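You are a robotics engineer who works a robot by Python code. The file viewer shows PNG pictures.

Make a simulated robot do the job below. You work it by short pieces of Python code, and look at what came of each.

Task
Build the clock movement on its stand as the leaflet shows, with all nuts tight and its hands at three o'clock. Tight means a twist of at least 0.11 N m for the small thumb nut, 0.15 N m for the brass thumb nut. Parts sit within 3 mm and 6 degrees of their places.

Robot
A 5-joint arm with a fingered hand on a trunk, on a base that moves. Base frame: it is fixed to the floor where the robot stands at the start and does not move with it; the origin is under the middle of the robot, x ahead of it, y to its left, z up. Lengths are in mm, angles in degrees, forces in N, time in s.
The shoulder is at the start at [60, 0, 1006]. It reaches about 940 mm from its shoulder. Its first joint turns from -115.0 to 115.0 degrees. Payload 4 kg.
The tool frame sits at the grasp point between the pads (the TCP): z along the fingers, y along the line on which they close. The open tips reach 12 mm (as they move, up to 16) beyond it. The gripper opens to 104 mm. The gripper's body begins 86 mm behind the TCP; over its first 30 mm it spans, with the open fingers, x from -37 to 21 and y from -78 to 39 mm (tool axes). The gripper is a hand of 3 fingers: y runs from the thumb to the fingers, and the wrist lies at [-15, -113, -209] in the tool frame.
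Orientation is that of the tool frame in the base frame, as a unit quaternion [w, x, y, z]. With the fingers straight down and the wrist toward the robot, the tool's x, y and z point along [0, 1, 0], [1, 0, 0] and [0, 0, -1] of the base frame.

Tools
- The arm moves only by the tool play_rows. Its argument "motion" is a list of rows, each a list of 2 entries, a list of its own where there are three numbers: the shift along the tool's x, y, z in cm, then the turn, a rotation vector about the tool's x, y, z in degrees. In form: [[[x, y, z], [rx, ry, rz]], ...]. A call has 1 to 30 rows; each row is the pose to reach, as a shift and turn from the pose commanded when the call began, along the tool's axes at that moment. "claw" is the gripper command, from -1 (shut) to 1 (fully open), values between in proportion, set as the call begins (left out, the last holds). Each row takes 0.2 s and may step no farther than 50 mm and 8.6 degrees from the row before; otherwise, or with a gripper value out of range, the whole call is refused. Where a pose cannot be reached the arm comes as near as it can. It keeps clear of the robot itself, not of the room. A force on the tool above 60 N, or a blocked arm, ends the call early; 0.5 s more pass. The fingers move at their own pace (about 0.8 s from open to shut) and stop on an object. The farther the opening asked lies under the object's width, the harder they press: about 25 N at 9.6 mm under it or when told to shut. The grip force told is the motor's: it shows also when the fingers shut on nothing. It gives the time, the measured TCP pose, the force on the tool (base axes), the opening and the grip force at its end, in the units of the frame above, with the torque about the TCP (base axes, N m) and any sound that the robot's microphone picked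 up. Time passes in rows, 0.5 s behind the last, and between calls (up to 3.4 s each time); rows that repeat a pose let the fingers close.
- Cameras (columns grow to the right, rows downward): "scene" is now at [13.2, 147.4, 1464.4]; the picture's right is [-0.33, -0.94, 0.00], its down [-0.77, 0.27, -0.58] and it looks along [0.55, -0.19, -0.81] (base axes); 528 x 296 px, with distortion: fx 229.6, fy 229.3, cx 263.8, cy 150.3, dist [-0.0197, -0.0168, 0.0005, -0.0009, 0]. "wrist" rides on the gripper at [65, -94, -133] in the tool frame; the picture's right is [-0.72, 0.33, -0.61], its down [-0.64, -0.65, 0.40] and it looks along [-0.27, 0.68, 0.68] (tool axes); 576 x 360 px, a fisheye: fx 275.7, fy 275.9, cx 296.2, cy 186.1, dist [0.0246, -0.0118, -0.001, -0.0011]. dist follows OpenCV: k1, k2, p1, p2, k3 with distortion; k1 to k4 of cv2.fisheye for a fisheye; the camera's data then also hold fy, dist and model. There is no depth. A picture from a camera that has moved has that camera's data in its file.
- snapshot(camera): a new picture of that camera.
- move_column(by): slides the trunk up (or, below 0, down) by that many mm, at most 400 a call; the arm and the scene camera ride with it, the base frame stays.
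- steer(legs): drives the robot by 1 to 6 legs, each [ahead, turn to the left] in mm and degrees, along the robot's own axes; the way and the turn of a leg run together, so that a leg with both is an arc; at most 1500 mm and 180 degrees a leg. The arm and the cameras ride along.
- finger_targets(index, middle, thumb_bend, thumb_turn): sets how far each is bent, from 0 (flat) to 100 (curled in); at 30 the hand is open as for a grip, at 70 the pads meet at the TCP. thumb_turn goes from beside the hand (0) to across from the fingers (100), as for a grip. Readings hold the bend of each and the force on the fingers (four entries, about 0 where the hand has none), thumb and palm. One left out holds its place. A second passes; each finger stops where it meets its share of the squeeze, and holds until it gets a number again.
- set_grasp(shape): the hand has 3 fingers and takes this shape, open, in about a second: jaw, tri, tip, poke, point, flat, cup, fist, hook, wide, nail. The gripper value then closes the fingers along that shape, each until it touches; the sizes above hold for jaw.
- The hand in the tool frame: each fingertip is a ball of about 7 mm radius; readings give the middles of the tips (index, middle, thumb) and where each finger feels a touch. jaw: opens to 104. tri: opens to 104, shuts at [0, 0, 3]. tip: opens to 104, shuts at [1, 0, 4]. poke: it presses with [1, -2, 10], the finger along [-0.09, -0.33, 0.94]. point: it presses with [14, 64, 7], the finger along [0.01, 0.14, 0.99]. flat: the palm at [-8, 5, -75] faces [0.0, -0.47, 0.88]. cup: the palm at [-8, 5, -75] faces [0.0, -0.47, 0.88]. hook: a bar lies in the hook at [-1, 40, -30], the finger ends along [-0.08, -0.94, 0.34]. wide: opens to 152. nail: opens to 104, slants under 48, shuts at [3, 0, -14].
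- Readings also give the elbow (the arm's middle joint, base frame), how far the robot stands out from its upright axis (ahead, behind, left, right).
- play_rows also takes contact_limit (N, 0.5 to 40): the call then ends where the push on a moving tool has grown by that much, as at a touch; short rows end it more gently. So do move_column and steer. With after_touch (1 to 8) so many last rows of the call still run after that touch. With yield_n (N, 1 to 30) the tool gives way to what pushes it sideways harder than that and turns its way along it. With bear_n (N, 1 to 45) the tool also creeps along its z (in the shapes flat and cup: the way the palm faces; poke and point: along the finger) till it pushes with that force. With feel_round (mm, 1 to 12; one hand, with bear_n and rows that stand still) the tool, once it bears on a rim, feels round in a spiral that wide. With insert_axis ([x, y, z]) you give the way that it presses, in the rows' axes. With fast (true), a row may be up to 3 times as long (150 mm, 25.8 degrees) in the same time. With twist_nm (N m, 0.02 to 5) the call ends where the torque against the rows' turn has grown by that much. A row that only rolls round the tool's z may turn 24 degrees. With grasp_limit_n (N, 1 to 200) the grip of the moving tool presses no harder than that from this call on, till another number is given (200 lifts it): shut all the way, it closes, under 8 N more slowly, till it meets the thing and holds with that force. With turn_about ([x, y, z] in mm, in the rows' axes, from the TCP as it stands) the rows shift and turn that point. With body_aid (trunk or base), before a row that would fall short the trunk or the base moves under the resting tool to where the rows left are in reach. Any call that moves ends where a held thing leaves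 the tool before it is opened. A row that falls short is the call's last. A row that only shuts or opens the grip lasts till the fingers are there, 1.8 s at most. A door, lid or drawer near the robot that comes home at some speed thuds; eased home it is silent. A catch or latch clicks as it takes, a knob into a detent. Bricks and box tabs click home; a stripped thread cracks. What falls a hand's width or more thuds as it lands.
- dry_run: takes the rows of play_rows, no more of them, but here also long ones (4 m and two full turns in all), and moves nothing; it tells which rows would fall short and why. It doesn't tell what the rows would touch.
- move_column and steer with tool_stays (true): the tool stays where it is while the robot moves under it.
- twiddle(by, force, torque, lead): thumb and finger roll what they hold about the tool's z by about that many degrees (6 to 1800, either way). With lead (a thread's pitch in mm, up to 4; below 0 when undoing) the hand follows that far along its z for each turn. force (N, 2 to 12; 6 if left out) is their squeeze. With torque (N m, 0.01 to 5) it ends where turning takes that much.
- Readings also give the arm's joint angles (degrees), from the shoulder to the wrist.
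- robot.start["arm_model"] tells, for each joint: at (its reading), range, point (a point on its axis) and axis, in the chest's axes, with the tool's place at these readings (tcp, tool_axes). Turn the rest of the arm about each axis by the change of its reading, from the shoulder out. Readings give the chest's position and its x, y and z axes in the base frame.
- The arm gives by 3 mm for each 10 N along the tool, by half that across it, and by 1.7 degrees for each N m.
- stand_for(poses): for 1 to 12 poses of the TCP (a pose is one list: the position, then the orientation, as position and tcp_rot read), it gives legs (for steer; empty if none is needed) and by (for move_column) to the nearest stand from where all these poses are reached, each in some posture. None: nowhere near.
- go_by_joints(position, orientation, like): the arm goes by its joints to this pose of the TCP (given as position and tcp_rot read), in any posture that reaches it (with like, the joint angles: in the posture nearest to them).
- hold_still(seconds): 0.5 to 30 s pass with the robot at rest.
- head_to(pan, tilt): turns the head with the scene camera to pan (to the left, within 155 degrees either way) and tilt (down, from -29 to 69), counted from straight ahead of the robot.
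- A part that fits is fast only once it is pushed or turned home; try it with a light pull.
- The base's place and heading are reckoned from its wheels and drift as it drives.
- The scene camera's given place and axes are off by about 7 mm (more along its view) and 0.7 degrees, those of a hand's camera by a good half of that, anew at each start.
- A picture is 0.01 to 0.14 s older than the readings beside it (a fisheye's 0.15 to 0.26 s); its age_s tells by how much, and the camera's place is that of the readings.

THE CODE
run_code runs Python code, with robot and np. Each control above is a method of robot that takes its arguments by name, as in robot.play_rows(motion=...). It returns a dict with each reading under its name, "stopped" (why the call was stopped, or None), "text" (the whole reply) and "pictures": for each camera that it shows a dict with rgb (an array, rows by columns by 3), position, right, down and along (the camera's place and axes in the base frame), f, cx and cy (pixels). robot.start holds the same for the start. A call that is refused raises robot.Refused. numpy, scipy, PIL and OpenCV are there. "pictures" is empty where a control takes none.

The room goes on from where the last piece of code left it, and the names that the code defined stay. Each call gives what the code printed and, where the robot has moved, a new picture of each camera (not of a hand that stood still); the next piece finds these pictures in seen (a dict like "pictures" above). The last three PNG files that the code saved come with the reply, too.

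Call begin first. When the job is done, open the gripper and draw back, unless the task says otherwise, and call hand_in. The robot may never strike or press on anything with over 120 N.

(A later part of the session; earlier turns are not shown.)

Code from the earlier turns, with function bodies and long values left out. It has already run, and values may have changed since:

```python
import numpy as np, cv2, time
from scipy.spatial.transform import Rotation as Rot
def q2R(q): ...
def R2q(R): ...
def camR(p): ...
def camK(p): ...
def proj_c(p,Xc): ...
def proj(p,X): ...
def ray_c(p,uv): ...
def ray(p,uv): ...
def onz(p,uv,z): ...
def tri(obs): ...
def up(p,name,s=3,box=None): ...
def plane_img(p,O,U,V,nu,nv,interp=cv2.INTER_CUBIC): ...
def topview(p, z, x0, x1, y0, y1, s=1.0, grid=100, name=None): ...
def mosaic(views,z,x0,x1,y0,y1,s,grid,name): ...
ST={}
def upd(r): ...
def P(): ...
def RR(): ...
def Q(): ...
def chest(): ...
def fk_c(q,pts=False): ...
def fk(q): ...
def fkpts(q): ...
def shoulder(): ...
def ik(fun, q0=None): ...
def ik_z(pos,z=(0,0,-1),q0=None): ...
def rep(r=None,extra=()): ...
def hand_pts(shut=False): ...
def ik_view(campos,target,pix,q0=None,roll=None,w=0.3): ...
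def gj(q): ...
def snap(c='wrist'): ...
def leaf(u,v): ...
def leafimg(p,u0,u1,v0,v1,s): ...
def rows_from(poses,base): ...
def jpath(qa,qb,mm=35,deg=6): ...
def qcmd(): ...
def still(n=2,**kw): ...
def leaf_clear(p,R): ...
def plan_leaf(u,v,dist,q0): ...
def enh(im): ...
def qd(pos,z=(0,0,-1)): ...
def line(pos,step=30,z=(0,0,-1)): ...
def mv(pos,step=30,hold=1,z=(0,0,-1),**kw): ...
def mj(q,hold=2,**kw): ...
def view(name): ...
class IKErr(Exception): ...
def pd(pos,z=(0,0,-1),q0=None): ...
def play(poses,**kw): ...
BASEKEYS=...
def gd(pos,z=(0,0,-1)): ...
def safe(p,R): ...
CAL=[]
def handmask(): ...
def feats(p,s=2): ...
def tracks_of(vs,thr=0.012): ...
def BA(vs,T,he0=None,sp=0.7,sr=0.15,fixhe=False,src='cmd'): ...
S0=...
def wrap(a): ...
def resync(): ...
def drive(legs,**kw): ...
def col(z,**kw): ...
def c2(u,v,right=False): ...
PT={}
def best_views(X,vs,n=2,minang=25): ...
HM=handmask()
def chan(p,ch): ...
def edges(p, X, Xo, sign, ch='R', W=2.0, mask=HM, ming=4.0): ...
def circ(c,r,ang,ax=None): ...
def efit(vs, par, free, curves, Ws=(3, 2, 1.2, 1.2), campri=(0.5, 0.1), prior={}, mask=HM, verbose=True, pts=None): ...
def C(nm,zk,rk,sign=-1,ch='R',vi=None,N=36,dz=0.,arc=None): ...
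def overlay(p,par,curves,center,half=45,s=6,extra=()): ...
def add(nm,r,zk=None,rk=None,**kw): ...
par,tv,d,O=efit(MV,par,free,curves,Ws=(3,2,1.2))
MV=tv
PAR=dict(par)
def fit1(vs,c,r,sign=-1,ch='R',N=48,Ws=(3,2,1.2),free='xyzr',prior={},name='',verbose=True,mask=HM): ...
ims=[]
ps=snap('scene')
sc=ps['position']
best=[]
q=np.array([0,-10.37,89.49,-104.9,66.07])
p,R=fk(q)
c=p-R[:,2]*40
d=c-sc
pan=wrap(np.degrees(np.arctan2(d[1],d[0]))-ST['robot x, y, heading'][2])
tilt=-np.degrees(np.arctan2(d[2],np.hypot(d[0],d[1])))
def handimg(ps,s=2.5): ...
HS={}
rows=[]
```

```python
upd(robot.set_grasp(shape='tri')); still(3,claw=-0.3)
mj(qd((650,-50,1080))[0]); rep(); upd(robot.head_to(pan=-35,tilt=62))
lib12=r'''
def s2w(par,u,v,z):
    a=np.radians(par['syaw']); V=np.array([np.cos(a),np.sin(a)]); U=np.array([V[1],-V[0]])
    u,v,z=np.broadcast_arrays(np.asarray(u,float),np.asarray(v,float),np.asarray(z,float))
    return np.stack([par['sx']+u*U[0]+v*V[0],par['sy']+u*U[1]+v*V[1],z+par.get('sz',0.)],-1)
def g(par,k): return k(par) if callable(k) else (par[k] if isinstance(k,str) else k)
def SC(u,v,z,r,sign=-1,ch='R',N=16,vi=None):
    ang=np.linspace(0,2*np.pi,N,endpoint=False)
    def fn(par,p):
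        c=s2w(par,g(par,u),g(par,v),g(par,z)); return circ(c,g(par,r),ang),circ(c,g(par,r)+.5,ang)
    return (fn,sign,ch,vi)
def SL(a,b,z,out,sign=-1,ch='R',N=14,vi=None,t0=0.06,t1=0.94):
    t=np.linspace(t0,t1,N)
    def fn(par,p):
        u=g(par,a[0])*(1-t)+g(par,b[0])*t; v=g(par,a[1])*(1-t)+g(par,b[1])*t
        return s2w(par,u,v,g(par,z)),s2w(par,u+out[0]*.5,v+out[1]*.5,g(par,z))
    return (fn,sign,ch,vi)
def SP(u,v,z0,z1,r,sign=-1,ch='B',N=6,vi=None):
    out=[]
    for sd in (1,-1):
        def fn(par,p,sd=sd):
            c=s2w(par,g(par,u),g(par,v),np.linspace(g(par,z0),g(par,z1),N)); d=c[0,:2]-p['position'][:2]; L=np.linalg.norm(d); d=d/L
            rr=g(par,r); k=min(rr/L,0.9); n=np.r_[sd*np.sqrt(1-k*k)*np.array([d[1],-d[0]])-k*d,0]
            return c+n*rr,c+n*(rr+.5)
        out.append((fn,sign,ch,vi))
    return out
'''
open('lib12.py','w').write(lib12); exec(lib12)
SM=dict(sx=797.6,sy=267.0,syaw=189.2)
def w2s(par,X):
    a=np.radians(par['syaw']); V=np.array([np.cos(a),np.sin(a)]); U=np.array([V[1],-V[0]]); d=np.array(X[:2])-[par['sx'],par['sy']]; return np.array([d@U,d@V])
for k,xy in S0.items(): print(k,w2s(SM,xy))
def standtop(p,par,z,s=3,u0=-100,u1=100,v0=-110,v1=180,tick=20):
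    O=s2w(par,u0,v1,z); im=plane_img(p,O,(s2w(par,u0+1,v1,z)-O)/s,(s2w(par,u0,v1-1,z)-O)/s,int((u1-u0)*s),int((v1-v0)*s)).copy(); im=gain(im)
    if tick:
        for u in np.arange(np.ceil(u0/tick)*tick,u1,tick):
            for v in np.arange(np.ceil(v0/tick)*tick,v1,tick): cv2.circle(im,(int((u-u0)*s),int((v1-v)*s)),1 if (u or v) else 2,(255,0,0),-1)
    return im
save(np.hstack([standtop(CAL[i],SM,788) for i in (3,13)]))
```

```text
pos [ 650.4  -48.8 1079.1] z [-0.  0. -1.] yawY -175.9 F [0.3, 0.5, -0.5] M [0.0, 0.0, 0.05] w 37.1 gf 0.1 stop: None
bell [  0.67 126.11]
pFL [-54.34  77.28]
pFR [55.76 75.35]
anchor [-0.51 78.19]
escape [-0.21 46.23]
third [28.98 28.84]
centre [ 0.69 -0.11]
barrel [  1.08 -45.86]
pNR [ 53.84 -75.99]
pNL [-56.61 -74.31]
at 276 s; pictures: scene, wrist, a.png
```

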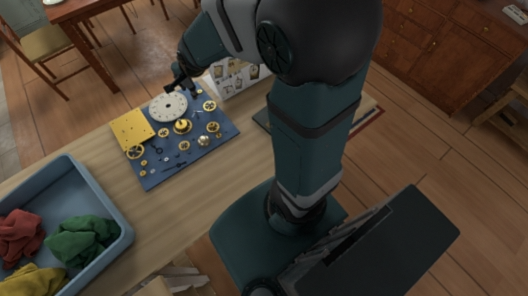

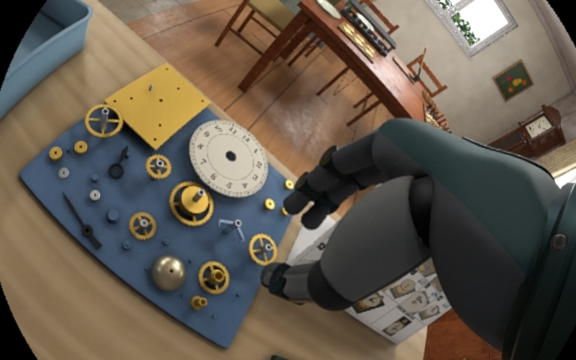

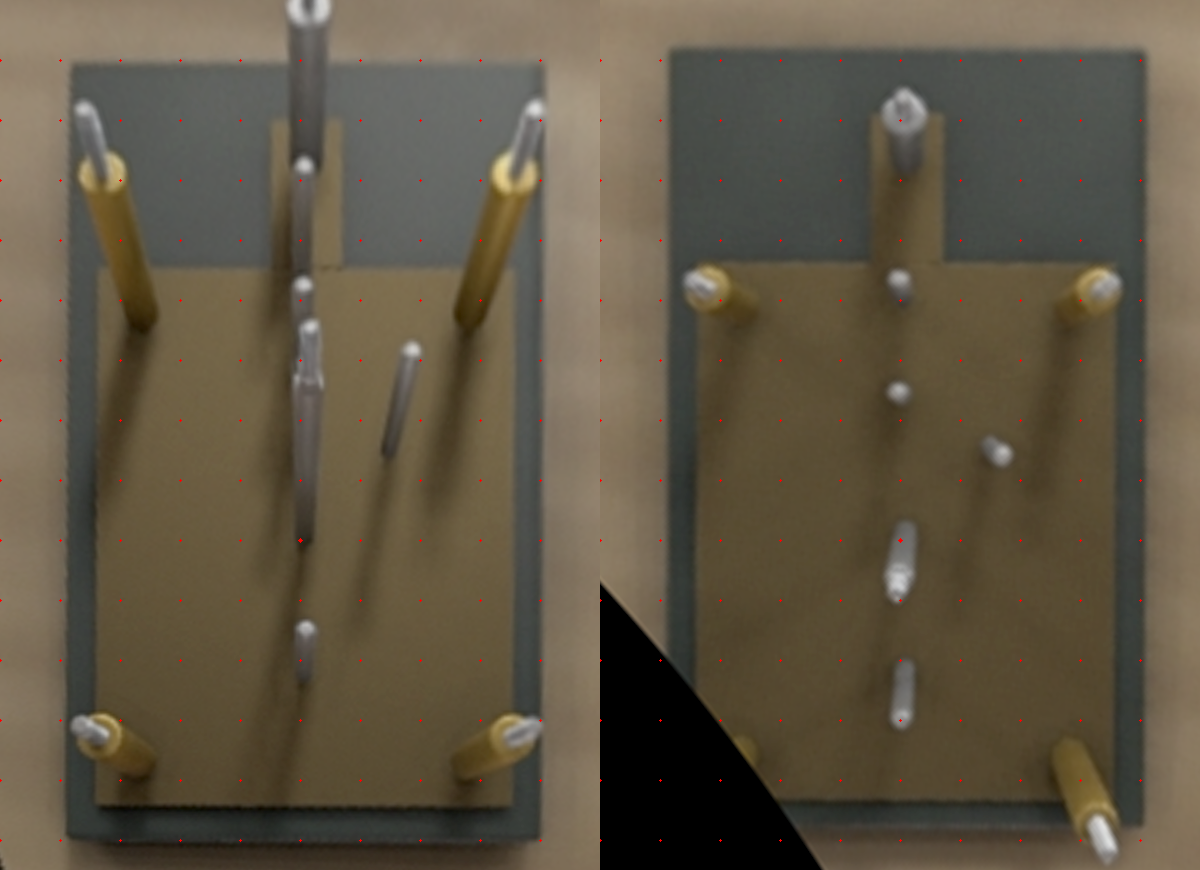

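```python
SM.update(sx=797.3,sy=268.3,syaw=189.4,pu=55,pv=75,zsh=843,zpl=785,zb=782,ph=69.5,pvf=90,pvn=-89,bh=79.5,bvf=160,bvn=-99,
 bellu=0,bellv=126,zbell=838,anchoru=-1.5,anchorv=78,escapeu=-1.2,escapev=46,thirdu=28,thirdv=29,barrelu=0,barrelv=-46,ra=2.8,rc=3.4,cu=0,cv=0,rs=2.8)
neg=lambda k:(lambda p:-p[k])
PIL={'FL':(neg('pu'),'pv'),'FR':('pu','pv'),'NL':(neg('pu'),neg('pv')),'NR':('pu',neg('pv'))}
cv_pil=[SC(u,v,'zsh',6,-1,'R') for u,v in PIL.values()]+[SC('bellu','bellv','zbell',6,-1,'B')]
cv_plate=[SL((neg('ph'),'pvf'),(-15,'pvf'),'zpl',(0,1),ch='Y',N=8),SL(('ph','pvf'),(15,'pvf'),'zpl',(0,1),ch='Y',N=8),SL((neg('ph'),'pvn'),('ph','pvn'),'zpl',(0,-1)),SL((neg('ph'),'pvn'),(neg('ph'),'pvf'),'zpl',(-1,0)),SL(('ph','pvn'),('ph','pvf'),'zpl',(1,0))]
cv_base=[SL((neg('bh'),'bvf'),('bh','bvf'),'zb',(0,1),1)]
cv_pins=sum([SP(k+'u',k+'v',805,840,'ra') for k in('anchor','escape','third','barrel')],[])+SP('cu','cv',810,872,'rc',N=10)+sum([SP(u,v,850,860,'rs',N=3) for u,v in PIL.values()],[])
cvs=cv_pil+cv_plate+cv_base+cv_pins
vs=[CAL[i] for i in (0,1,3,4,5,7,9,11,13)]
t0=time.time()
SM1,tv,d,O=efit(vs,SM,['sx','sy','syaw','zsh','zpl','zb'],cvs,Ws=(4,3),campri=None)
SM1,tv,d,O=efit(vs,SM1,[k for k in SM],cvs,Ws=(2,1.2),campri=(0.3,0.06)); print(d,time.time()-t0)
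save(np.hstack([overlay(tv[i],SM1,cvs,s2w(SM1,0,20,800),170,2) for i in (2,8)]))
```

```text
sx=795.60±0.04 sy=268.18±0.03 syaw=188.96±0.02 zsh=843.34±0.14 zpl=786.94±0.15 zb=786.78±0.17 | n 1336 med 0.45
sx=795.22±0.16 sy=268.32±0.15 syaw=189.00±0.03 pu=55.20±0.11 pv=75.35±0.15 zsh=842.16±0.49 zpl=785.93±0.64 zb=781.40±0.82 ph=70.16±0.15 pvf=89.79±0.22 pvn=-90.70±0.20 bh=77.97±28.42 bvf=163.62±0.47 bvn=-99.00±30.00 bellu=-0.02±0.11 bellv=126.54±0.31 zbell=836.08±0.57 anchoru=-1.42±0.12 anchorv=78.62±0.28 escapeu=-1.45±0.18 escapev=47.42±0.25 thirdu=28.16±0.18 thirdv=28.47±0.15 barrelu=-0.10±0.14 barrelv=-46.29±0.15 ra=2.82±0.05 rc=3.51±0.04 cu=-0.23±0.08 cv=-0.15±0.10 rs=2.80±30.00 | n 1271 med 0.17
[[-0.36  0.01 -0.32 -0.01 -0.01  0.01]
 [-0.06 -0.12 -0.1  -0.02 -0.01  0.01]
 [ 0.14  0.32  0.17 -0.01  0.   -0.  ]
 [-0.15 -0.17 -0.   -0.04 -0.   -0.02]
 [-0.2   0.09 -0.3  -0.04  0.02 -0.01]
 [ 0.13 -0.03 -0.01 -0.02  0.01 -0.02]
 [ 0.1   0.    0.14 -0.   -0.01  0.02]
 [ 0.11 -0.06  0.1  -0.01  0.01  0.01]
 [ 0.27 -0.05  0.31  0.02 -0.07 -0.01]] 182.91915035247803
at 276 s; pictures: a.png
```

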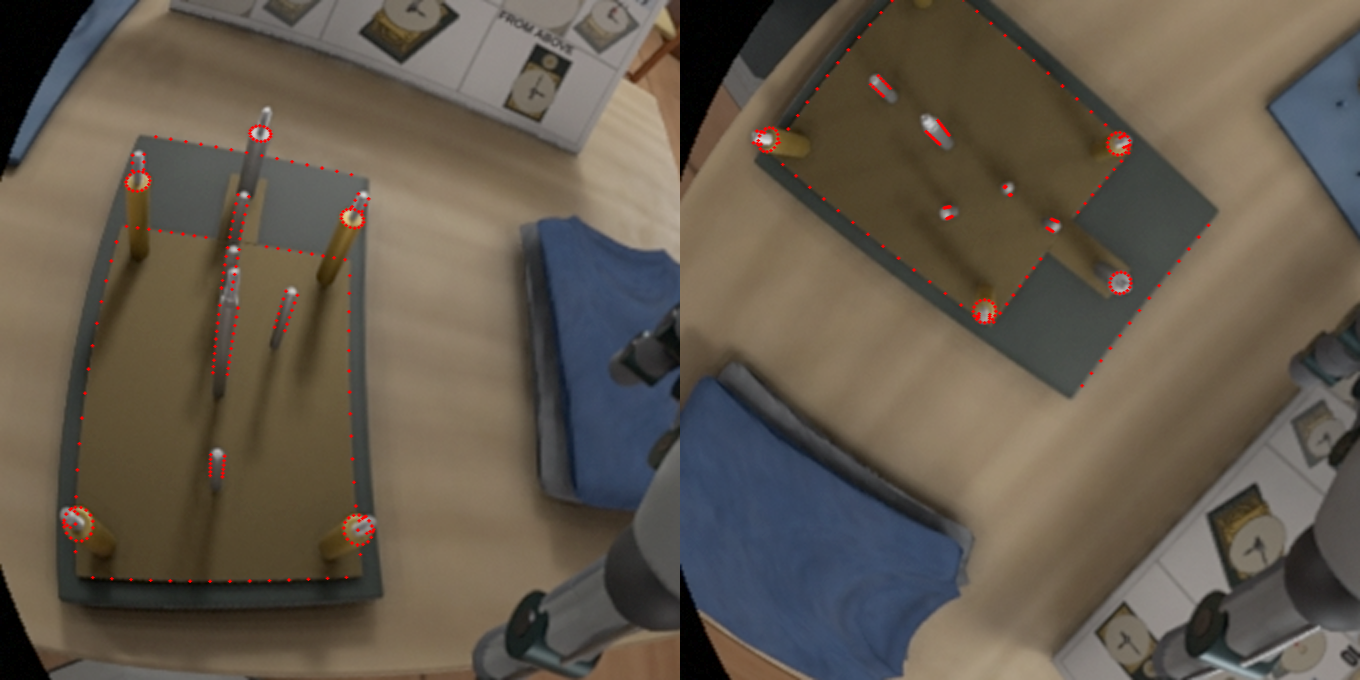

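```python
SM=dict(SM1); SM.update(pu=55,pv=75,ph=70,pvf=90,pvn=-90,bellu=0,bellv=126,anchoru=-1.4,anchorv=78.3,escapeu=-1.4,escapev=47.1,thirdu=28.25,thirdv=28.35,barrelu=0,barrelv=-46,cu=0,cv=0,bvf=163,zsh=843,zpl=787,zb=782.5,zbell=837,bh=79)
col(1260); gd((760,150,1000)); still(2,claw=-0.8)
SV=[]
for pos in [(820,300,935),(870,370,935),(790,420,935),(890,290,935)]:
    mv(pos,hold=3); SV.append(view())
rep(); upd(robot.head_to(pan=-50,tilt=62))
save(np.vstack([np.hstack([overlay(SV[i],SM,cvs,s2w(SM,0,20,800),170,2) for i in ii]) for ii in ((0,1),(2,3))]))
```

```text
Traceback (most recent call last):
  File "code32", line 2, in <module>
    col(1260); gd((760,150,1000)); still(2,claw=-0.8)
               ~~^^^^^^^^^^^^^^^^
IKErr: [ 760.  150. 1000.] 6.8 [ 27.18  23.87 147.   -27.19  -0.1 ]
at 278 s; pictures: scene, wrist
```

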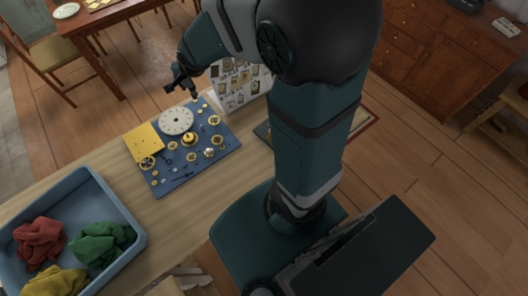

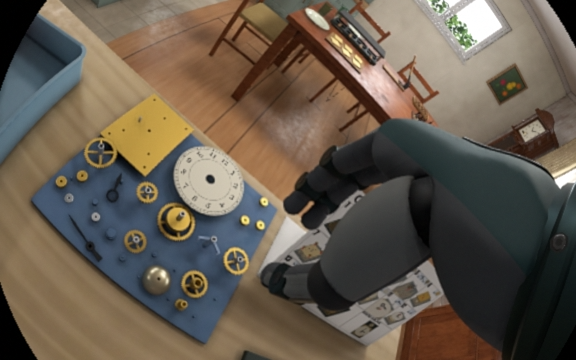

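```python
col(1330); gd((720,200,1000)); still(2,claw=-0.8)
SV=[]
for pos in [(820,300,935),(870,370,935),(790,420,935),(880,290,935)]:
    mv(pos,hold=3); SV.append(view())
rep(); upd(robot.head_to(pan=-50,tilt=62))
save(np.vstack([np.hstack([overlay(SV[i],SM,cvs,s2w(SM,0,20,800),170,2) for i in ii]) for ii in ((0,1),(2,3))]))
```

```text
pos [878.8 290.7 934. ] z [-0.  0. -1.] yawY 124.3 F [-0.2, -0.9, 0.0] M [-0.01, -0.01, -0.05] w 9.9 gf 0.0 stop: None
at 291 s; pictures: scene, wrist, a.png
```

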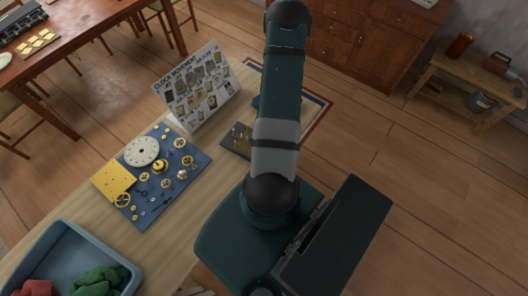

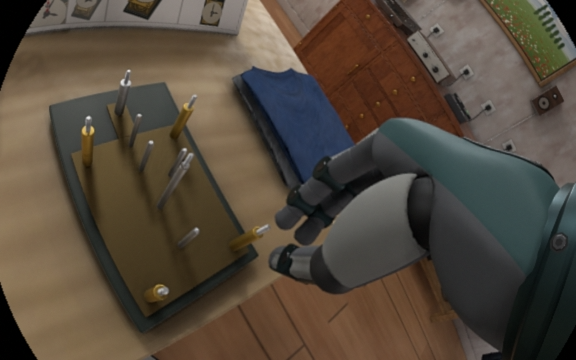

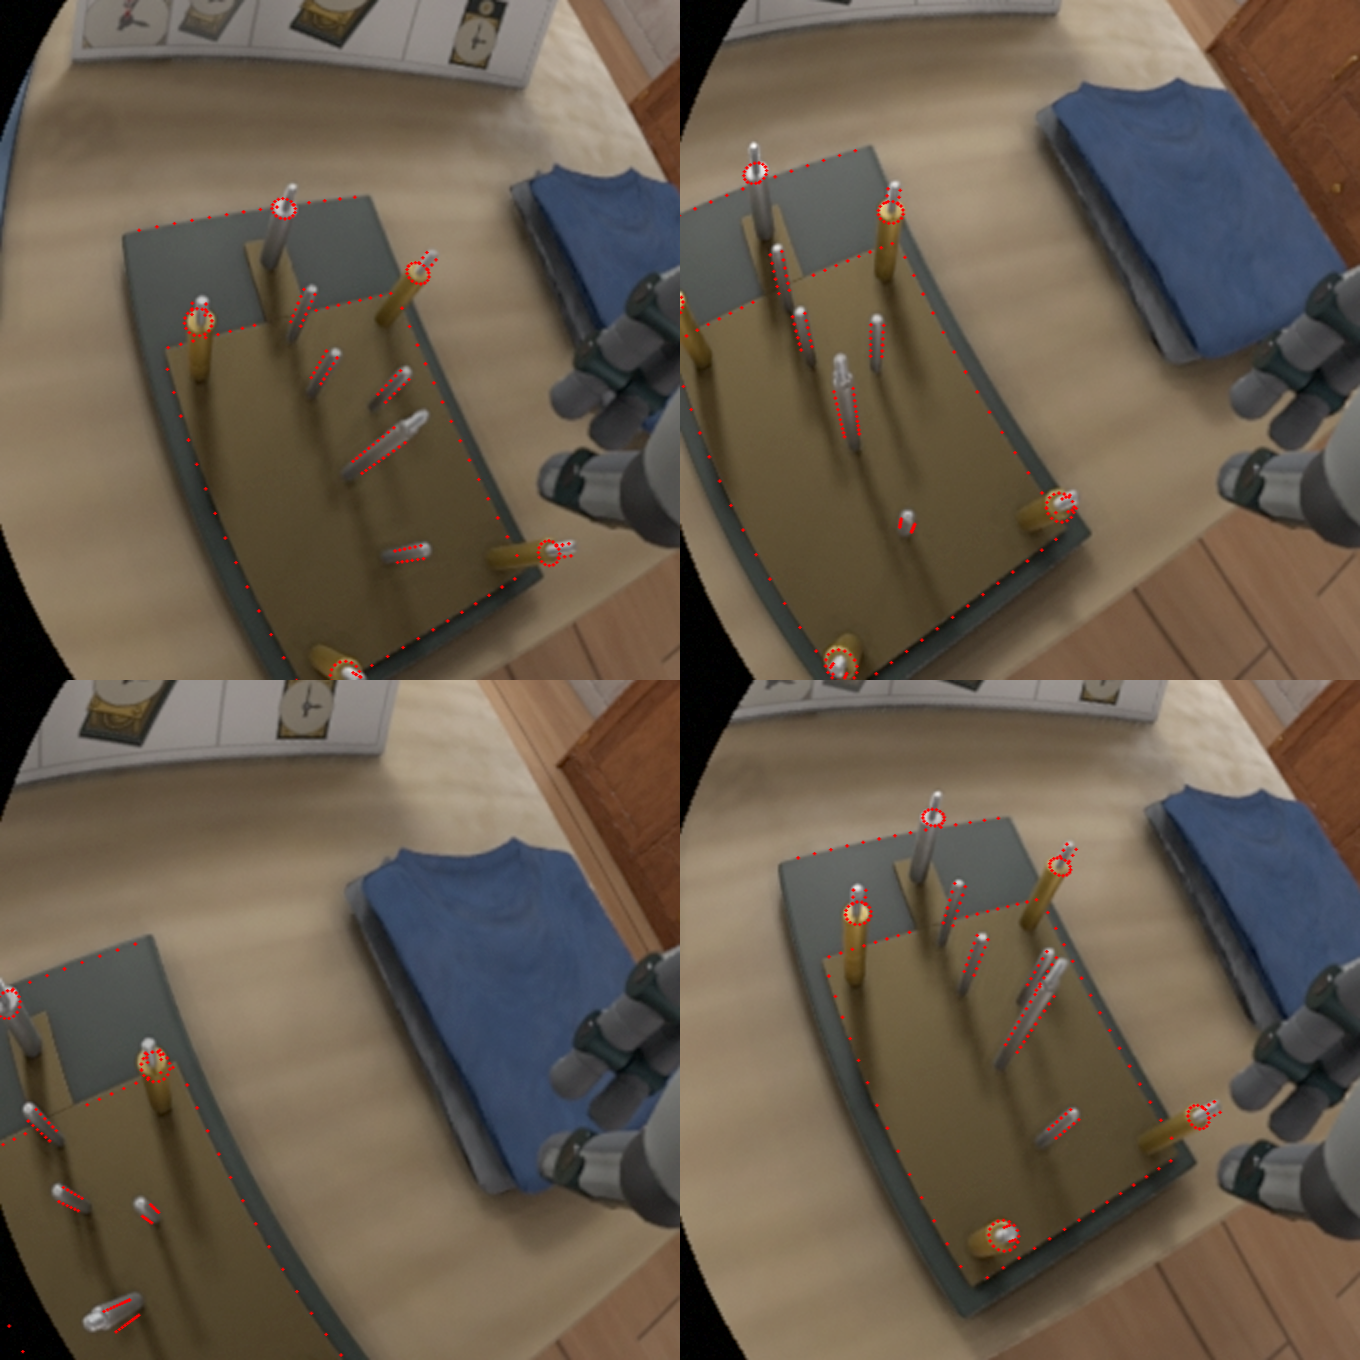

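```python
SM['sz']=0.
SM,SVf,d,O=efit(SV,SM,['sx','sy','syaw','sz'],cvs,Ws=(3,1.5),campri=(0.5,0.1)); print(d)
def sp(k,z=0): 
    if k in PIL: return s2w(SM,g(SM,PIL[k][0]),g(SM,PIL[k][1]),z)
    if k=='centre': return s2w(SM,0,0,z)
    return s2w(SM,SM[k+'u'],SM[k+'v'],z)
save(gain(np.hstack([sideimg(SVf[i],sp(k),10,z0,z0+45,10) for i,k,z0 in [(0,'centre',860),(3,'centre',860),(3,'barrel',815),(3,'anchor',815),(3,'escape',815),(3,'NR',828),(3,'bell',825)]])))
mv((760,200,935)); t=s2w(SM,-50,138,830); mv((t[0],t[1],935)); mv((t[0],t[1],803),hold=2); rep()
r=mv((t[0],t[1],786),step=1,contact_limit=2); print(r['text'])
```

```text
sx=794.11±0.27 sy=268.24±0.27 syaw=189.09±0.06 sz=0.11±0.30 | n 561 med 0.22
[[-0.18 -1.16  0.3  -0.09  0.08  0.  ]
 [ 0.13 -0.28 -0.06 -0.04  0.05  0.05]
 [ 0.64  0.62 -0.36  0.09 -0.09  0.02]
 [-0.59  0.82  0.12  0.05  0.1  -0.02]]
pos [666.1 196.5 801.8] z [ 0. -0. -1.] yawY 153.2 F [-1.1, 0.2, 0.6] M [-0.01, 0.01, -0.01] w 9.9 gf 0.1 stop: None
  extra: {'touch': [None, None, [2.3, -17.1, 12.2]], 'stopped in row 11': "the force on the tool changed by as much as was asked; the commanded pose now lies on the row's line, as far along as the tool got"}
clock: 298.0
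position: [664.8, 196.6, 794.6]
tcp_rot: [-0.001, -0.524, 0.852, -0.002]
ft_force: [-0.7, -0.6, 0.7]
moment: [-0.01, 0.04, -0.01]
grip_width: 10.2
grip_force: 0.1
shape: tri
bend: [66.0, 67.0, 66.0, 100.0]
finger forces: [0.0, 0.0, 0.0, 0.1, 0.6, 0.1]
fingertips: [[8.7, 11.8, 4.5], [-9.2, 12.1, 3.9], [-0.3, -13.1, 2.7]]
touch: [-, -, [2.3, -17.1, 12.2]]
joint angles: [27.2, 79.7, 0.0, 102.7, 0.0, -39.3, 0.3]
elbow: [791.6, 148.7, 1358.7]
joints allow a turn about the tool's z of: [0.0, 0.0]
trunk travel left (down, up): [-849.0, 141.0]
robot x, y, heading: [1156.7, -1.3, -179.1]
stands out: [537.0, 286.0, 326.0, 326.0]
chest position: [1158.4, -2.0, 1335.7]
chest axes: [[-0.9999, -0.0102, 0.0], [0.0102, -0.9999, 0.0], [0.0, 0.0, 1.0]]
head pan, tilt: [-50.1, 61.9]
stopped in row 11: the force on the tool changed by as much as was asked; the commanded pose now lies on the row's line, as far along as the tool got
at 298 s; pictures: scene, wrist, a.png
```

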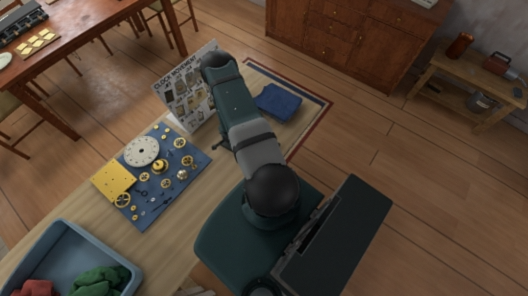

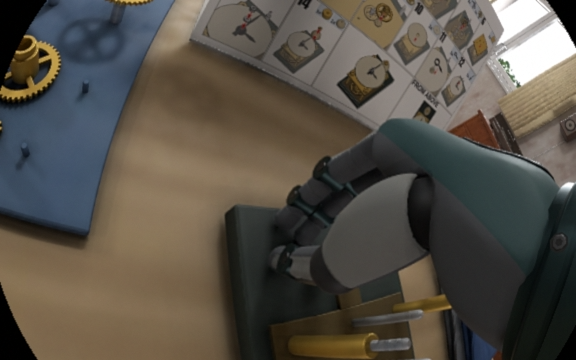

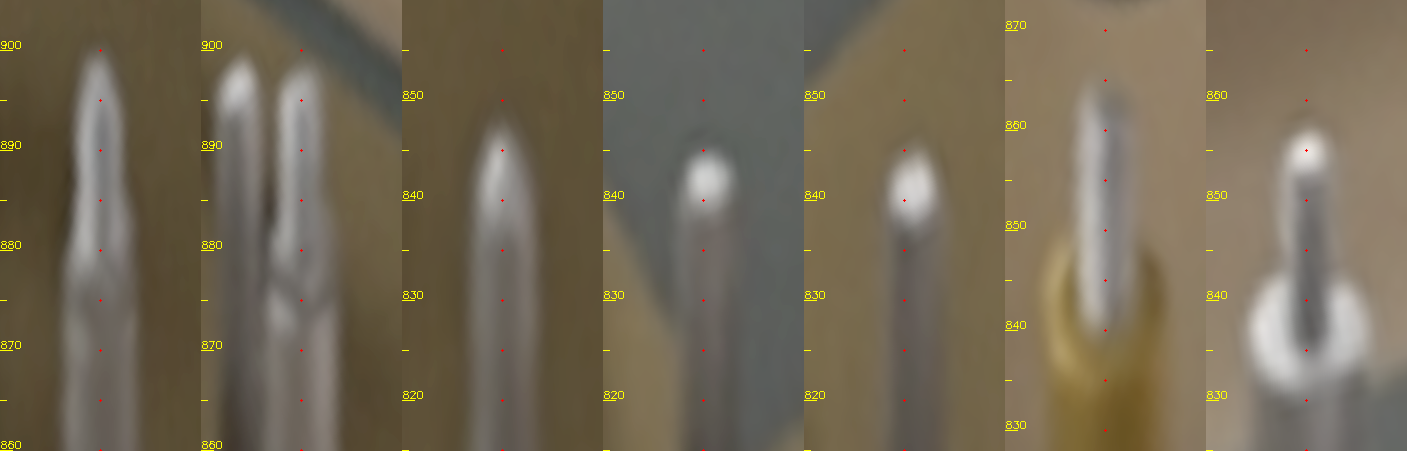

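```python
lib13=r'''
import re
def play(poses,**kw):
    r=None
    for i in range(0,len(poses),30):
        ch=poses[i:i+30]; prev=ST['cmd']
        r=upd(robot.play_rows(motion=rows_from(ch,prev),**kw))
        extra={k:r[k] for k in r if k not in BASEKEYS and k!='touch'}
        if extra: print('  extra:',{k:(v[:110] if isinstance(v,str) else v) for k,v in extra.items()})
        if r['stopped']:
            if "on the row's line" in r['text']:
                pts=[prev]+ch; best=None
                for a,b in zip(pts,pts[1:]):
                    d=b[0]-a[0]; t=np.clip((P()-a[0])@d/(d@d+1e-9),0,1); x=a[0]+t*d; e=np.linalg.norm(P()-x)
                    if best is None or e<best[0]: best=(e,x,a[1] if t<.5 else b[1])
                ST['cmd']=best[1:]
            else: ST['cmd']=(P(),RR()); ST['cmd_lost']=True
            return r
        ST['cmd']=ch[-1]
        if 'bear_n' in kw or 'yield_n' in kw: ST['cmd']=(P(),RR()); ST['cmd_lost']=True
        elif np.linalg.norm(P()-ch[-1][0])>5: print('  OFF from cmd',P()-ch[-1][0])
    return r
def claw_for(w): return float(np.clip(w/52.-1,-1,1))
def tool_at(X,off,z=(0,0,-1)):
    # TCP position that puts the tool-frame point off at X
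    X=np.array(X,float); p=X.copy()
    for i in range(3): p=X-pd(p,z)[1]@np.array(off,float)
    return p
def hand(): print('  w',ST['grip_width'],'gf',ST['grip_force'],'ff',ST['finger forces'],'tips',ST['fingertips'],'touch',ST.get('touch'))
def upd(r):
    if 'position' in r and 'tcp_rot' in r:
        ST.pop('touch',None); ST.update({k:v for k,v in r.items() if k not in('pictures',)})
    return r
def force(t=1.0):
    r=upd(robot.hold_still(seconds=t)); return np.array(r['mean force'])
def travel(pos,zs=935,**kw):
    a=ST['cmd'][0]; pos=np.array(pos,float); way=[]
    if a[2]<zs-1: way.append(np.r_[a[:2],zs])
    way+=[np.r_[pos[:2],max(zs,pos[2])],pos]; ps=[]
    for w in way:
        n=int(np.ceil(np.linalg.norm(w-a)/30)); ps+=[pd(a+(w-a)*k/n) for k in range(1,n+1)]; ps+=ps[-1:]; a=w
    return play(ps+ps[-1:]*2,**kw)
'''
open('lib13.py','w').write(lib13); exec(lib13)
ST['cmd']=pd((t[0],t[1],794.6))
mv((t[0],t[1],935)); gd((650,150,940)); still(2,claw=claw_for(36))
B=np.array([514.4,-112.35,823.7])
travel(tool_at(B+[0,0,30],(0,1.3,0))); rep()
v=view('b1')
def wheel_curves(nm):
    W=WHEEL[nm]; cv=[C('','z',W['top'],-1,W.get('ch','B'),None,20)]
    for dz,r,sg in W['rings']: cv.append(C('','z',r,sg,'R',None,48,dz=dz))
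    return cv
WHEEL={'barrel':dict(top=5.93,rings=[(-30.9,24.22,-1),(-47.8,33.58,1)],L=54),
'centre':dict(top=5.93,rings=[(-23.8,27.63,1)],L=54),'third':dict(top=5.93,rings=[(-17,21.69,1)],L=54),'escape':dict(top=5.93,rings=[(-10,14.81,1)],L=54),
'minw':dict(top=5.93,rings=[(-14.3,15.67,1)],L=18)}
HM2=np.full((360,576),255,np.uint8)
pp,_,_,O=efit([v],dict(x=B[0],y=B[1],z=B[2]),['x','y','z'],wheel_curves('barrel'),Ws=(3,1.5),campri=None)
save(overlay(v,pp,wheel_curves('barrel'),B,90,4))
```

```text
pos [ 518.5 -112.4  854.1] z [-0. -0. -1.] yawY -170.8 F [-0.3, 0.7, 0.6] M [-0.01, 0.03, -0.03] w 34.3 gf 0.0 stop: None
x=514.07±0.21 y=-112.40±0.11 z=824.16±0.41 | n 77 med 0.12
at 305 s; pictures: scene, wrist, a.png
```

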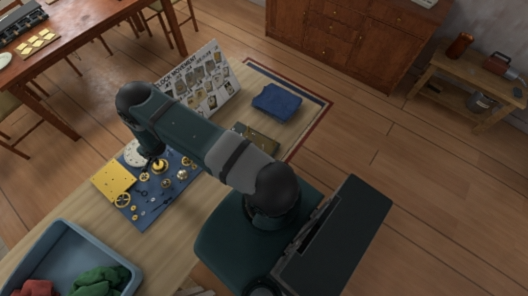

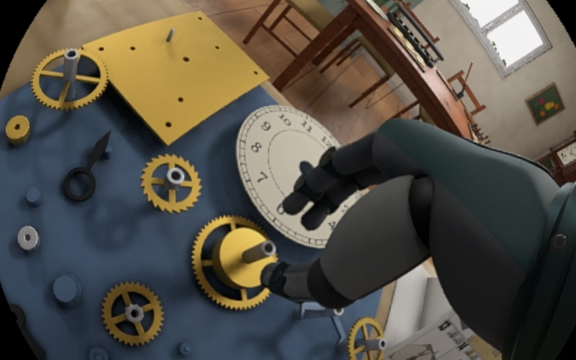

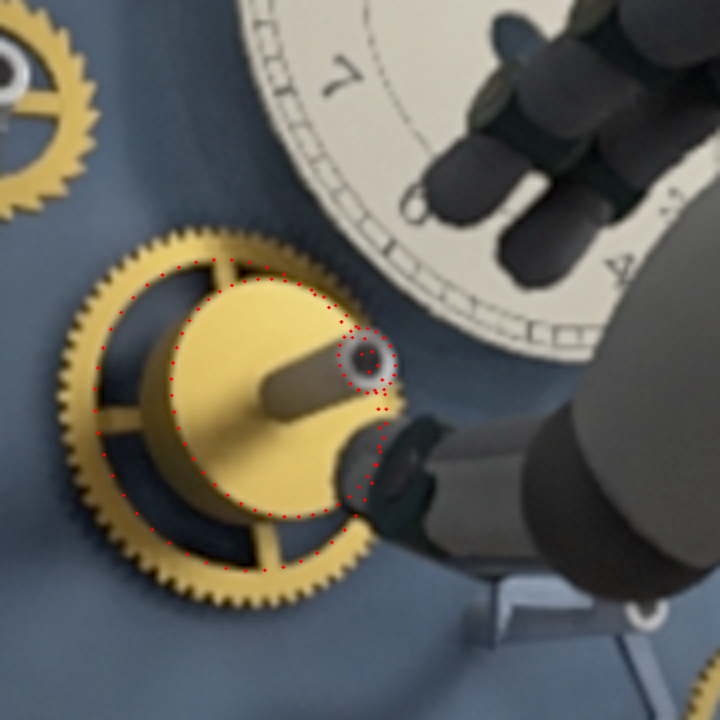

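```python
lib14=r'''
def toolpose():
    p,R=P(),RR(); pc,Rc=ST['cmd']
    if np.linalg.norm(p-pc)<4.5 and np.degrees(Rot.from_matrix(Rc@R.T).magnitude())<1.5:
        return (p+pc)/2, Rot.from_rotvec(0.35*Rot.from_matrix(Rc@R.T).as_rotvec()).as_matrix()@R
    return p,R
def nudge(d,step=10,hold=2,z=None,**kw):
    z=ST['cmd'][1][:,2] if z is None else z
    return mv(ST['cmd'][0]+np.array(d,float),step=step,hold=hold,z=z,**kw)
def wheel_curves(nm):
    W=WHEEL[nm]; cv=[C('','z',W['top'],-1,W.get('ch','B'),None,20)]
    for dz,r,sg in W['rings']: cv.append(C('','z',r,sg,'R',None,48,dz=dz))
    return cv
HM2=np.full((360,576),255,np.uint8)
def fitwheel(v,nm,X,tilt=False,Ws=(3,1.5,1.2),zpri=0.7,ab=(0,0),mask=HM2,verbose=True):
    pp=dict(x=X[0],y=X[1],z=X[2]); fr=['x','y','z']
    if tilt: pp.update(a=ab[0],b=ab[1]); fr+=['a','b']
    pp,_,_,O=efit([v],pp,fr,wheel_curves(nm),Ws=Ws,campri=None,prior={'z':zpri},mask=mask,verbose=verbose)
    return pp
def xyz(pp): return np.array([pp['x'],pp['y'],pp['z']])
def intool(v,X): return (np.array(X)-v['tool'][0])@v['tool'][1]
def totool(v,x): return v['tool'][0]+v['tool'][1]@np.array(x,float)
'''
open('lib14.py','w').write(lib14); exec(lib14)
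tp=v['tool'][0]; want=tool_at(np.r_[xyz(pp)[:2],818],(0,1.3,0)); print(want-tp)
nudge(np.r_[(want-tp)[:2],-12]); r=nudge([0,0,(want-tp)[2]+12],step=5,contact_limit=3); rep()
v=view(); pp=fitwheel(v,'barrel',B); print(intool(v,xyz(pp)))
save(overlay(v,pp,wheel_curves('barrel'),B,90,4))
```

```text
[ -1.74   0.08 -35.9 ]
pos [ 515.4 -112.6  817.4] z [ 0. -0. -1.] yawY -170.8 F [-0.1, 0.4, 0.5] M [0.0, -0.03, 0.0] w 34.3 gf 0.0 stop: None
x=514.53±0.18 y=-112.41±0.10 z=825.04±0.27 | n 64 med 0.17
[ 0.05  0.15 -7.44]
at 308 s; pictures: scene, wrist, a.png
```

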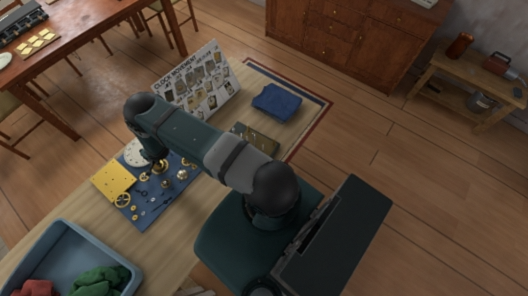

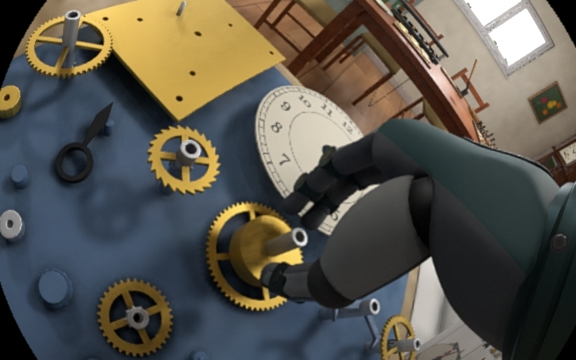

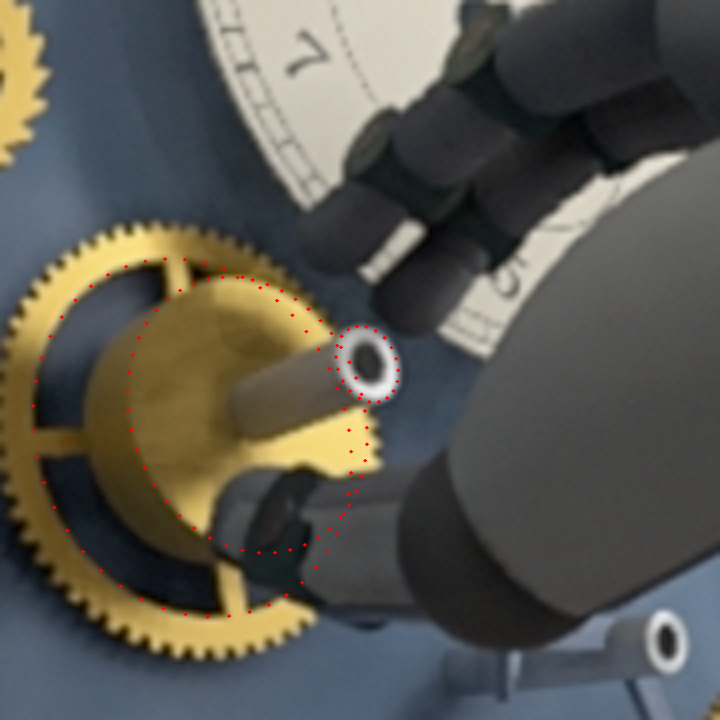

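```python
F0=force(1.0)
r=still(6,claw=-1,grasp_limit_n=5); rep(); hand()
v1=view(); pp=fitwheel(v1,'barrel',xyz(pp),tilt=True); print(intool(v1,xyz(pp)))
r=still(4,claw=-1,grasp_limit_n=15); rep(); hand()
v2=view(); pp=fitwheel(v2,'barrel',xyz(pp),tilt=True); print(intool(v2,xyz(pp))); it=intool(v2,xyz(pp))
r=nudge([0,0,25],step=4); rep(); hand(); print(force(1.0)-F0)
v3=view(); pp=fitwheel(v3,'barrel',totool(v3,it),tilt=True,zpri=2); print(intool(v3,xyz(pp)))
save(overlay(v3,pp,wheel_curves('barrel'),xyz(pp),90,4))
```

```text
pos [ 515.3 -112.7  817.4] z [-0. -0. -1.] yawY -170.8 F [-0.6, -0.3, 0.2] M [-0.02, 0.01, -0.02] w 2.0 gf 4.4 stop: None
  w 2.0 gf 4.4 ff [3.0, 3.1, 0.1, 0.0, 4.6, 0.0] tips [[8.4, 5.1, 4.6], [-9.2, 9.7, 4.8], [0.3, -9.8, 3.1]] touch [[3.8, 3.0, 3.9], [-6.0, 5.0, 3.9], [-0.7, -4.2, 2.6]]
x=512.64±0.29 y=-110.95±0.16 z=824.96±0.30 a=-1.94±0.36 b=2.01±0.21 | n 62 med 0.14
[-1.73  1.74 -7.36]
pos [ 515.4 -112.5  817.6] z [-0. -0. -1.] yawY -170.8 F [0.7, 0.2, -0.2] M [0.01, 0.03, 0.02] w 0.7 gf 10.3 stop: None
  w 0.7 gf 10.3 ff [5.3, 9.0, 0.1, 0.0, 7.7, 0.1] tips [[8.0, 2.2, 3.5], [-9.2, 9.7, 4.8], [0.6, -7.1, 3.4]] touch [[3.9, 4.2, 3.2], [-5.3, 7.3, 3.9], [1.0, -1.6, 2.7]]
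x=510.33±0.26 y=-111.83±0.23 z=825.27±0.28 a=-5.02±0.35 b=1.13±0.30 | n 58 med 0.13
[-1.14  4.22 -7.56]
pos [ 513.3 -112.2  841.9] z [-0.  0. -1.] yawY -170.8 F [0.7, 1.3, -1.5] M [-0.01, -0.01, -0.01] w 0.6 gf 14.9 stop: None
  w 0.6 gf 14.9 ff [2.5, 10.6, 0.1, 0.0, 9.1, 0.0] tips [[7.9, -0.5, 2.8], [-9.9, 10.3, 3.4], [-0.4, -5.5, 3.0]] touch [[4.0, 4.3, -3.1], [-7.1, 7.0, 3.1], [-1.4, 0.0, 2.4]]
[-0.18  0.37 -0.09]
x=509.28±0.58 y=-111.25±0.30 z=848.56±0.78 a=0.84±0.37 b=0.24±0.40 | n 23 med 0.29
[-1.62  4.14 -6.05]
at 315 s; pictures: scene, wrist, a.png
```

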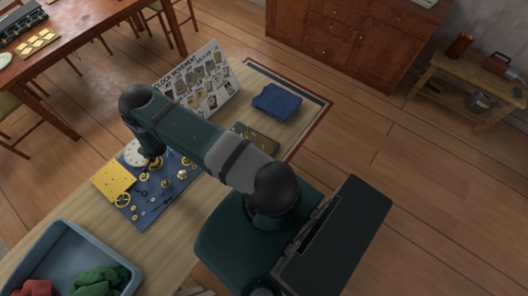

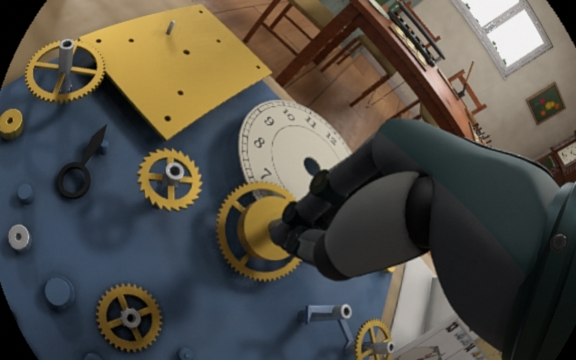

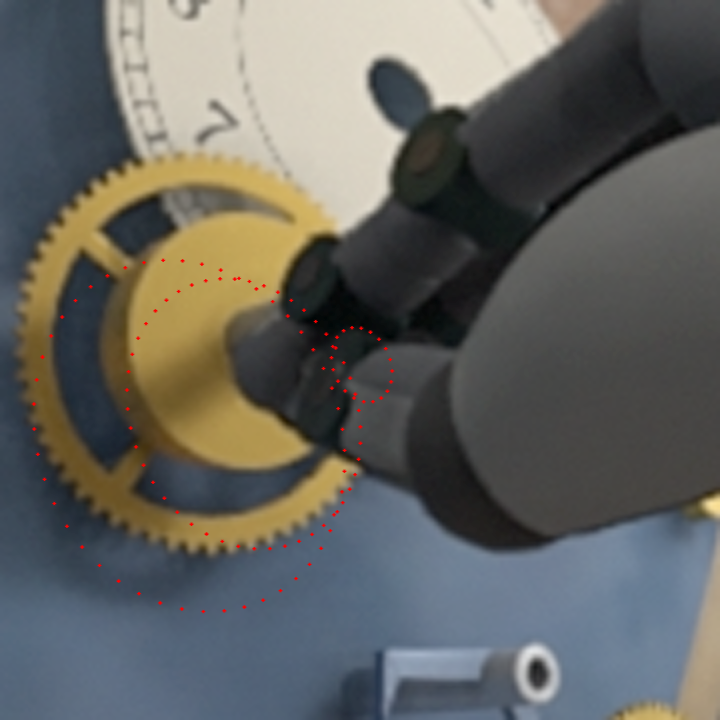

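```python
best=None
cv=wheel_curves('barrel')[1:]
for a0,b0 in [(12,0),(12,8),(8,12),(15,-5),(18,5)]:
    X=totool(v3,(-1.5,3.5,-7))
    q_,_,_,O=efit([v3],dict(x=X[0],y=X[1],z=X[2],a=a0,b=b0),list('xyzab'),cv,Ws=(6,4,2,1.2),campri=None,prior={'z':1.5,'x':2,'y':2},mask=HM2)
    n=sum(len(o[2]) for o in O)
    if best is None or n>best[0]: best=(n,q_)
pp=best[1]; print(pp,intool(v3,xyz(pp)))
save(np.hstack([overlay(v1,pp,[],xyz(pp),70,4),overlay(v2,pp,[],xyz(pp),70,4),overlay(v3,pp,wheel_curves('barrel'),xyz(pp),70,4)]))
```

```text
x=511.23±0.76 y=-111.51±1.29 z=849.68±1.13 a=15.72±1.26 b=0.63±1.67 | n 11 med 0.18
x=501.28±0.35 y=-116.63±0.28 z=842.59±0.42 a=14.73±0.46 b=1.21±0.40 | n 66 med 0.17
x=501.28±0.35 y=-116.63±0.28 z=842.59±0.42 a=14.73±0.46 b=1.21±0.40 | n 66 med 0.18
x=511.18±0.70 y=-111.18±1.12 z=849.30±1.07 a=18.01±1.21 b=-6.09±1.68 | n 9 med 0.19
x=501.28±0.35 y=-116.63±0.28 z=842.59±0.42 a=14.73±0.46 b=1.20±0.40 | n 66 med 0.18
{'x': 501.27788781198353, 'y': -116.6310039192932, 'z': 842.5896611010058, 'a': 14.734773197638424, 'b': 1.2058121415709289} [ 2.42 12.9  -0.08]
at 315 s; pictures: a.png
```

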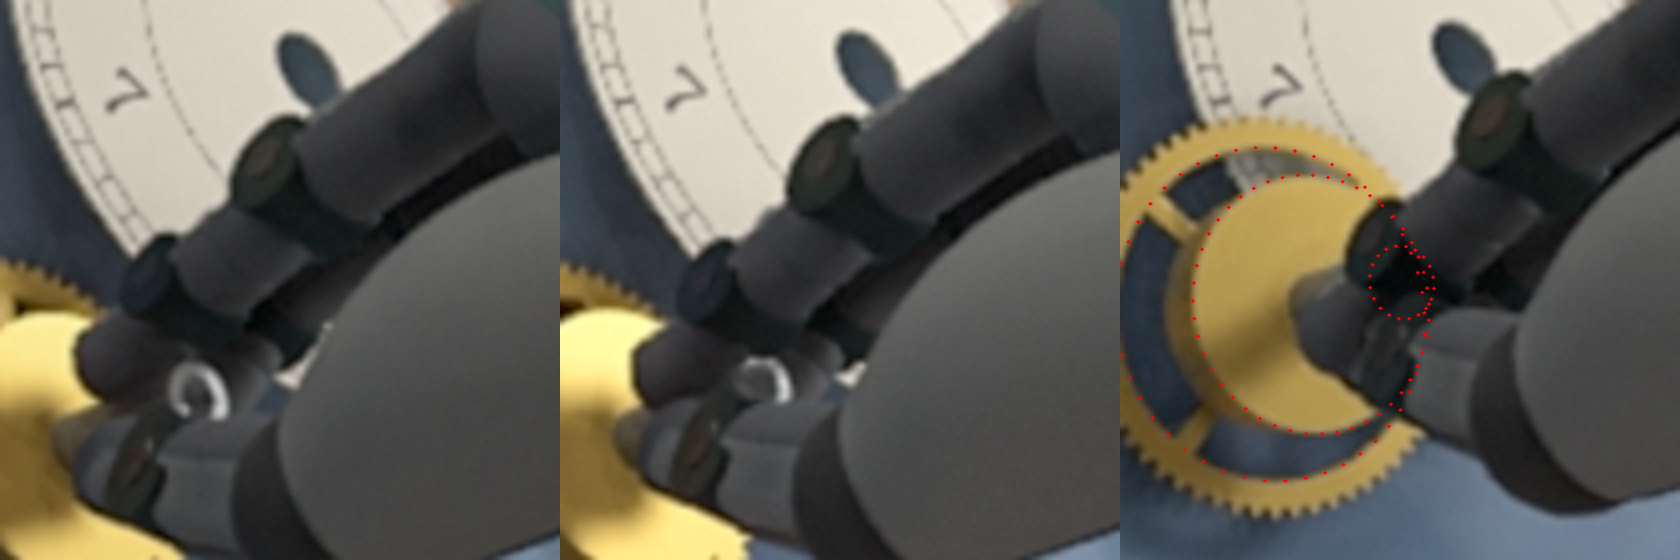

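```python
for vv in (v,v2,v3):
    cvd=[C('','z',85.44,-1,'R',None,90),C('','z',11.33,1,'R',None,24)]
    pp_,_,_,O=efit([vv],dict(x=391.4,y=-119.4,z=794.7,a=0,b=0),list('xyzab'),cvd,Ws=(5,3,1.5),campri=None,prior={'z':1.5},mask=HM2)
upd(robot.head_to(pan=0,tilt=62)); ps=snap('scene')
u,v_=proj(ps,(500,-115,810))[0]
save(np.hstack([overlay(v3,pp_,cvd,(430,-119,795),120,3),up(ps,None,8,(int(u)-45,int(v_)-45,int(u)+45,int(v_)+45))]))
```

```text
x=390.72±0.67 y=-119.23±0.13 z=795.43±0.57 a=0.14±0.17 b=-0.02±0.22 | n 56 med 0.09
x=390.10±0.68 y=-119.68±0.14 z=795.11±0.51 a=0.30±0.16 b=0.12±0.20 | n 67 med 0.11
x=391.38±0.74 y=-119.83±0.15 z=794.17±0.61 a=0.16±0.19 b=0.04±0.24 | n 61 med 0.11
at 316 s; pictures: scene, wrist, a.png
```

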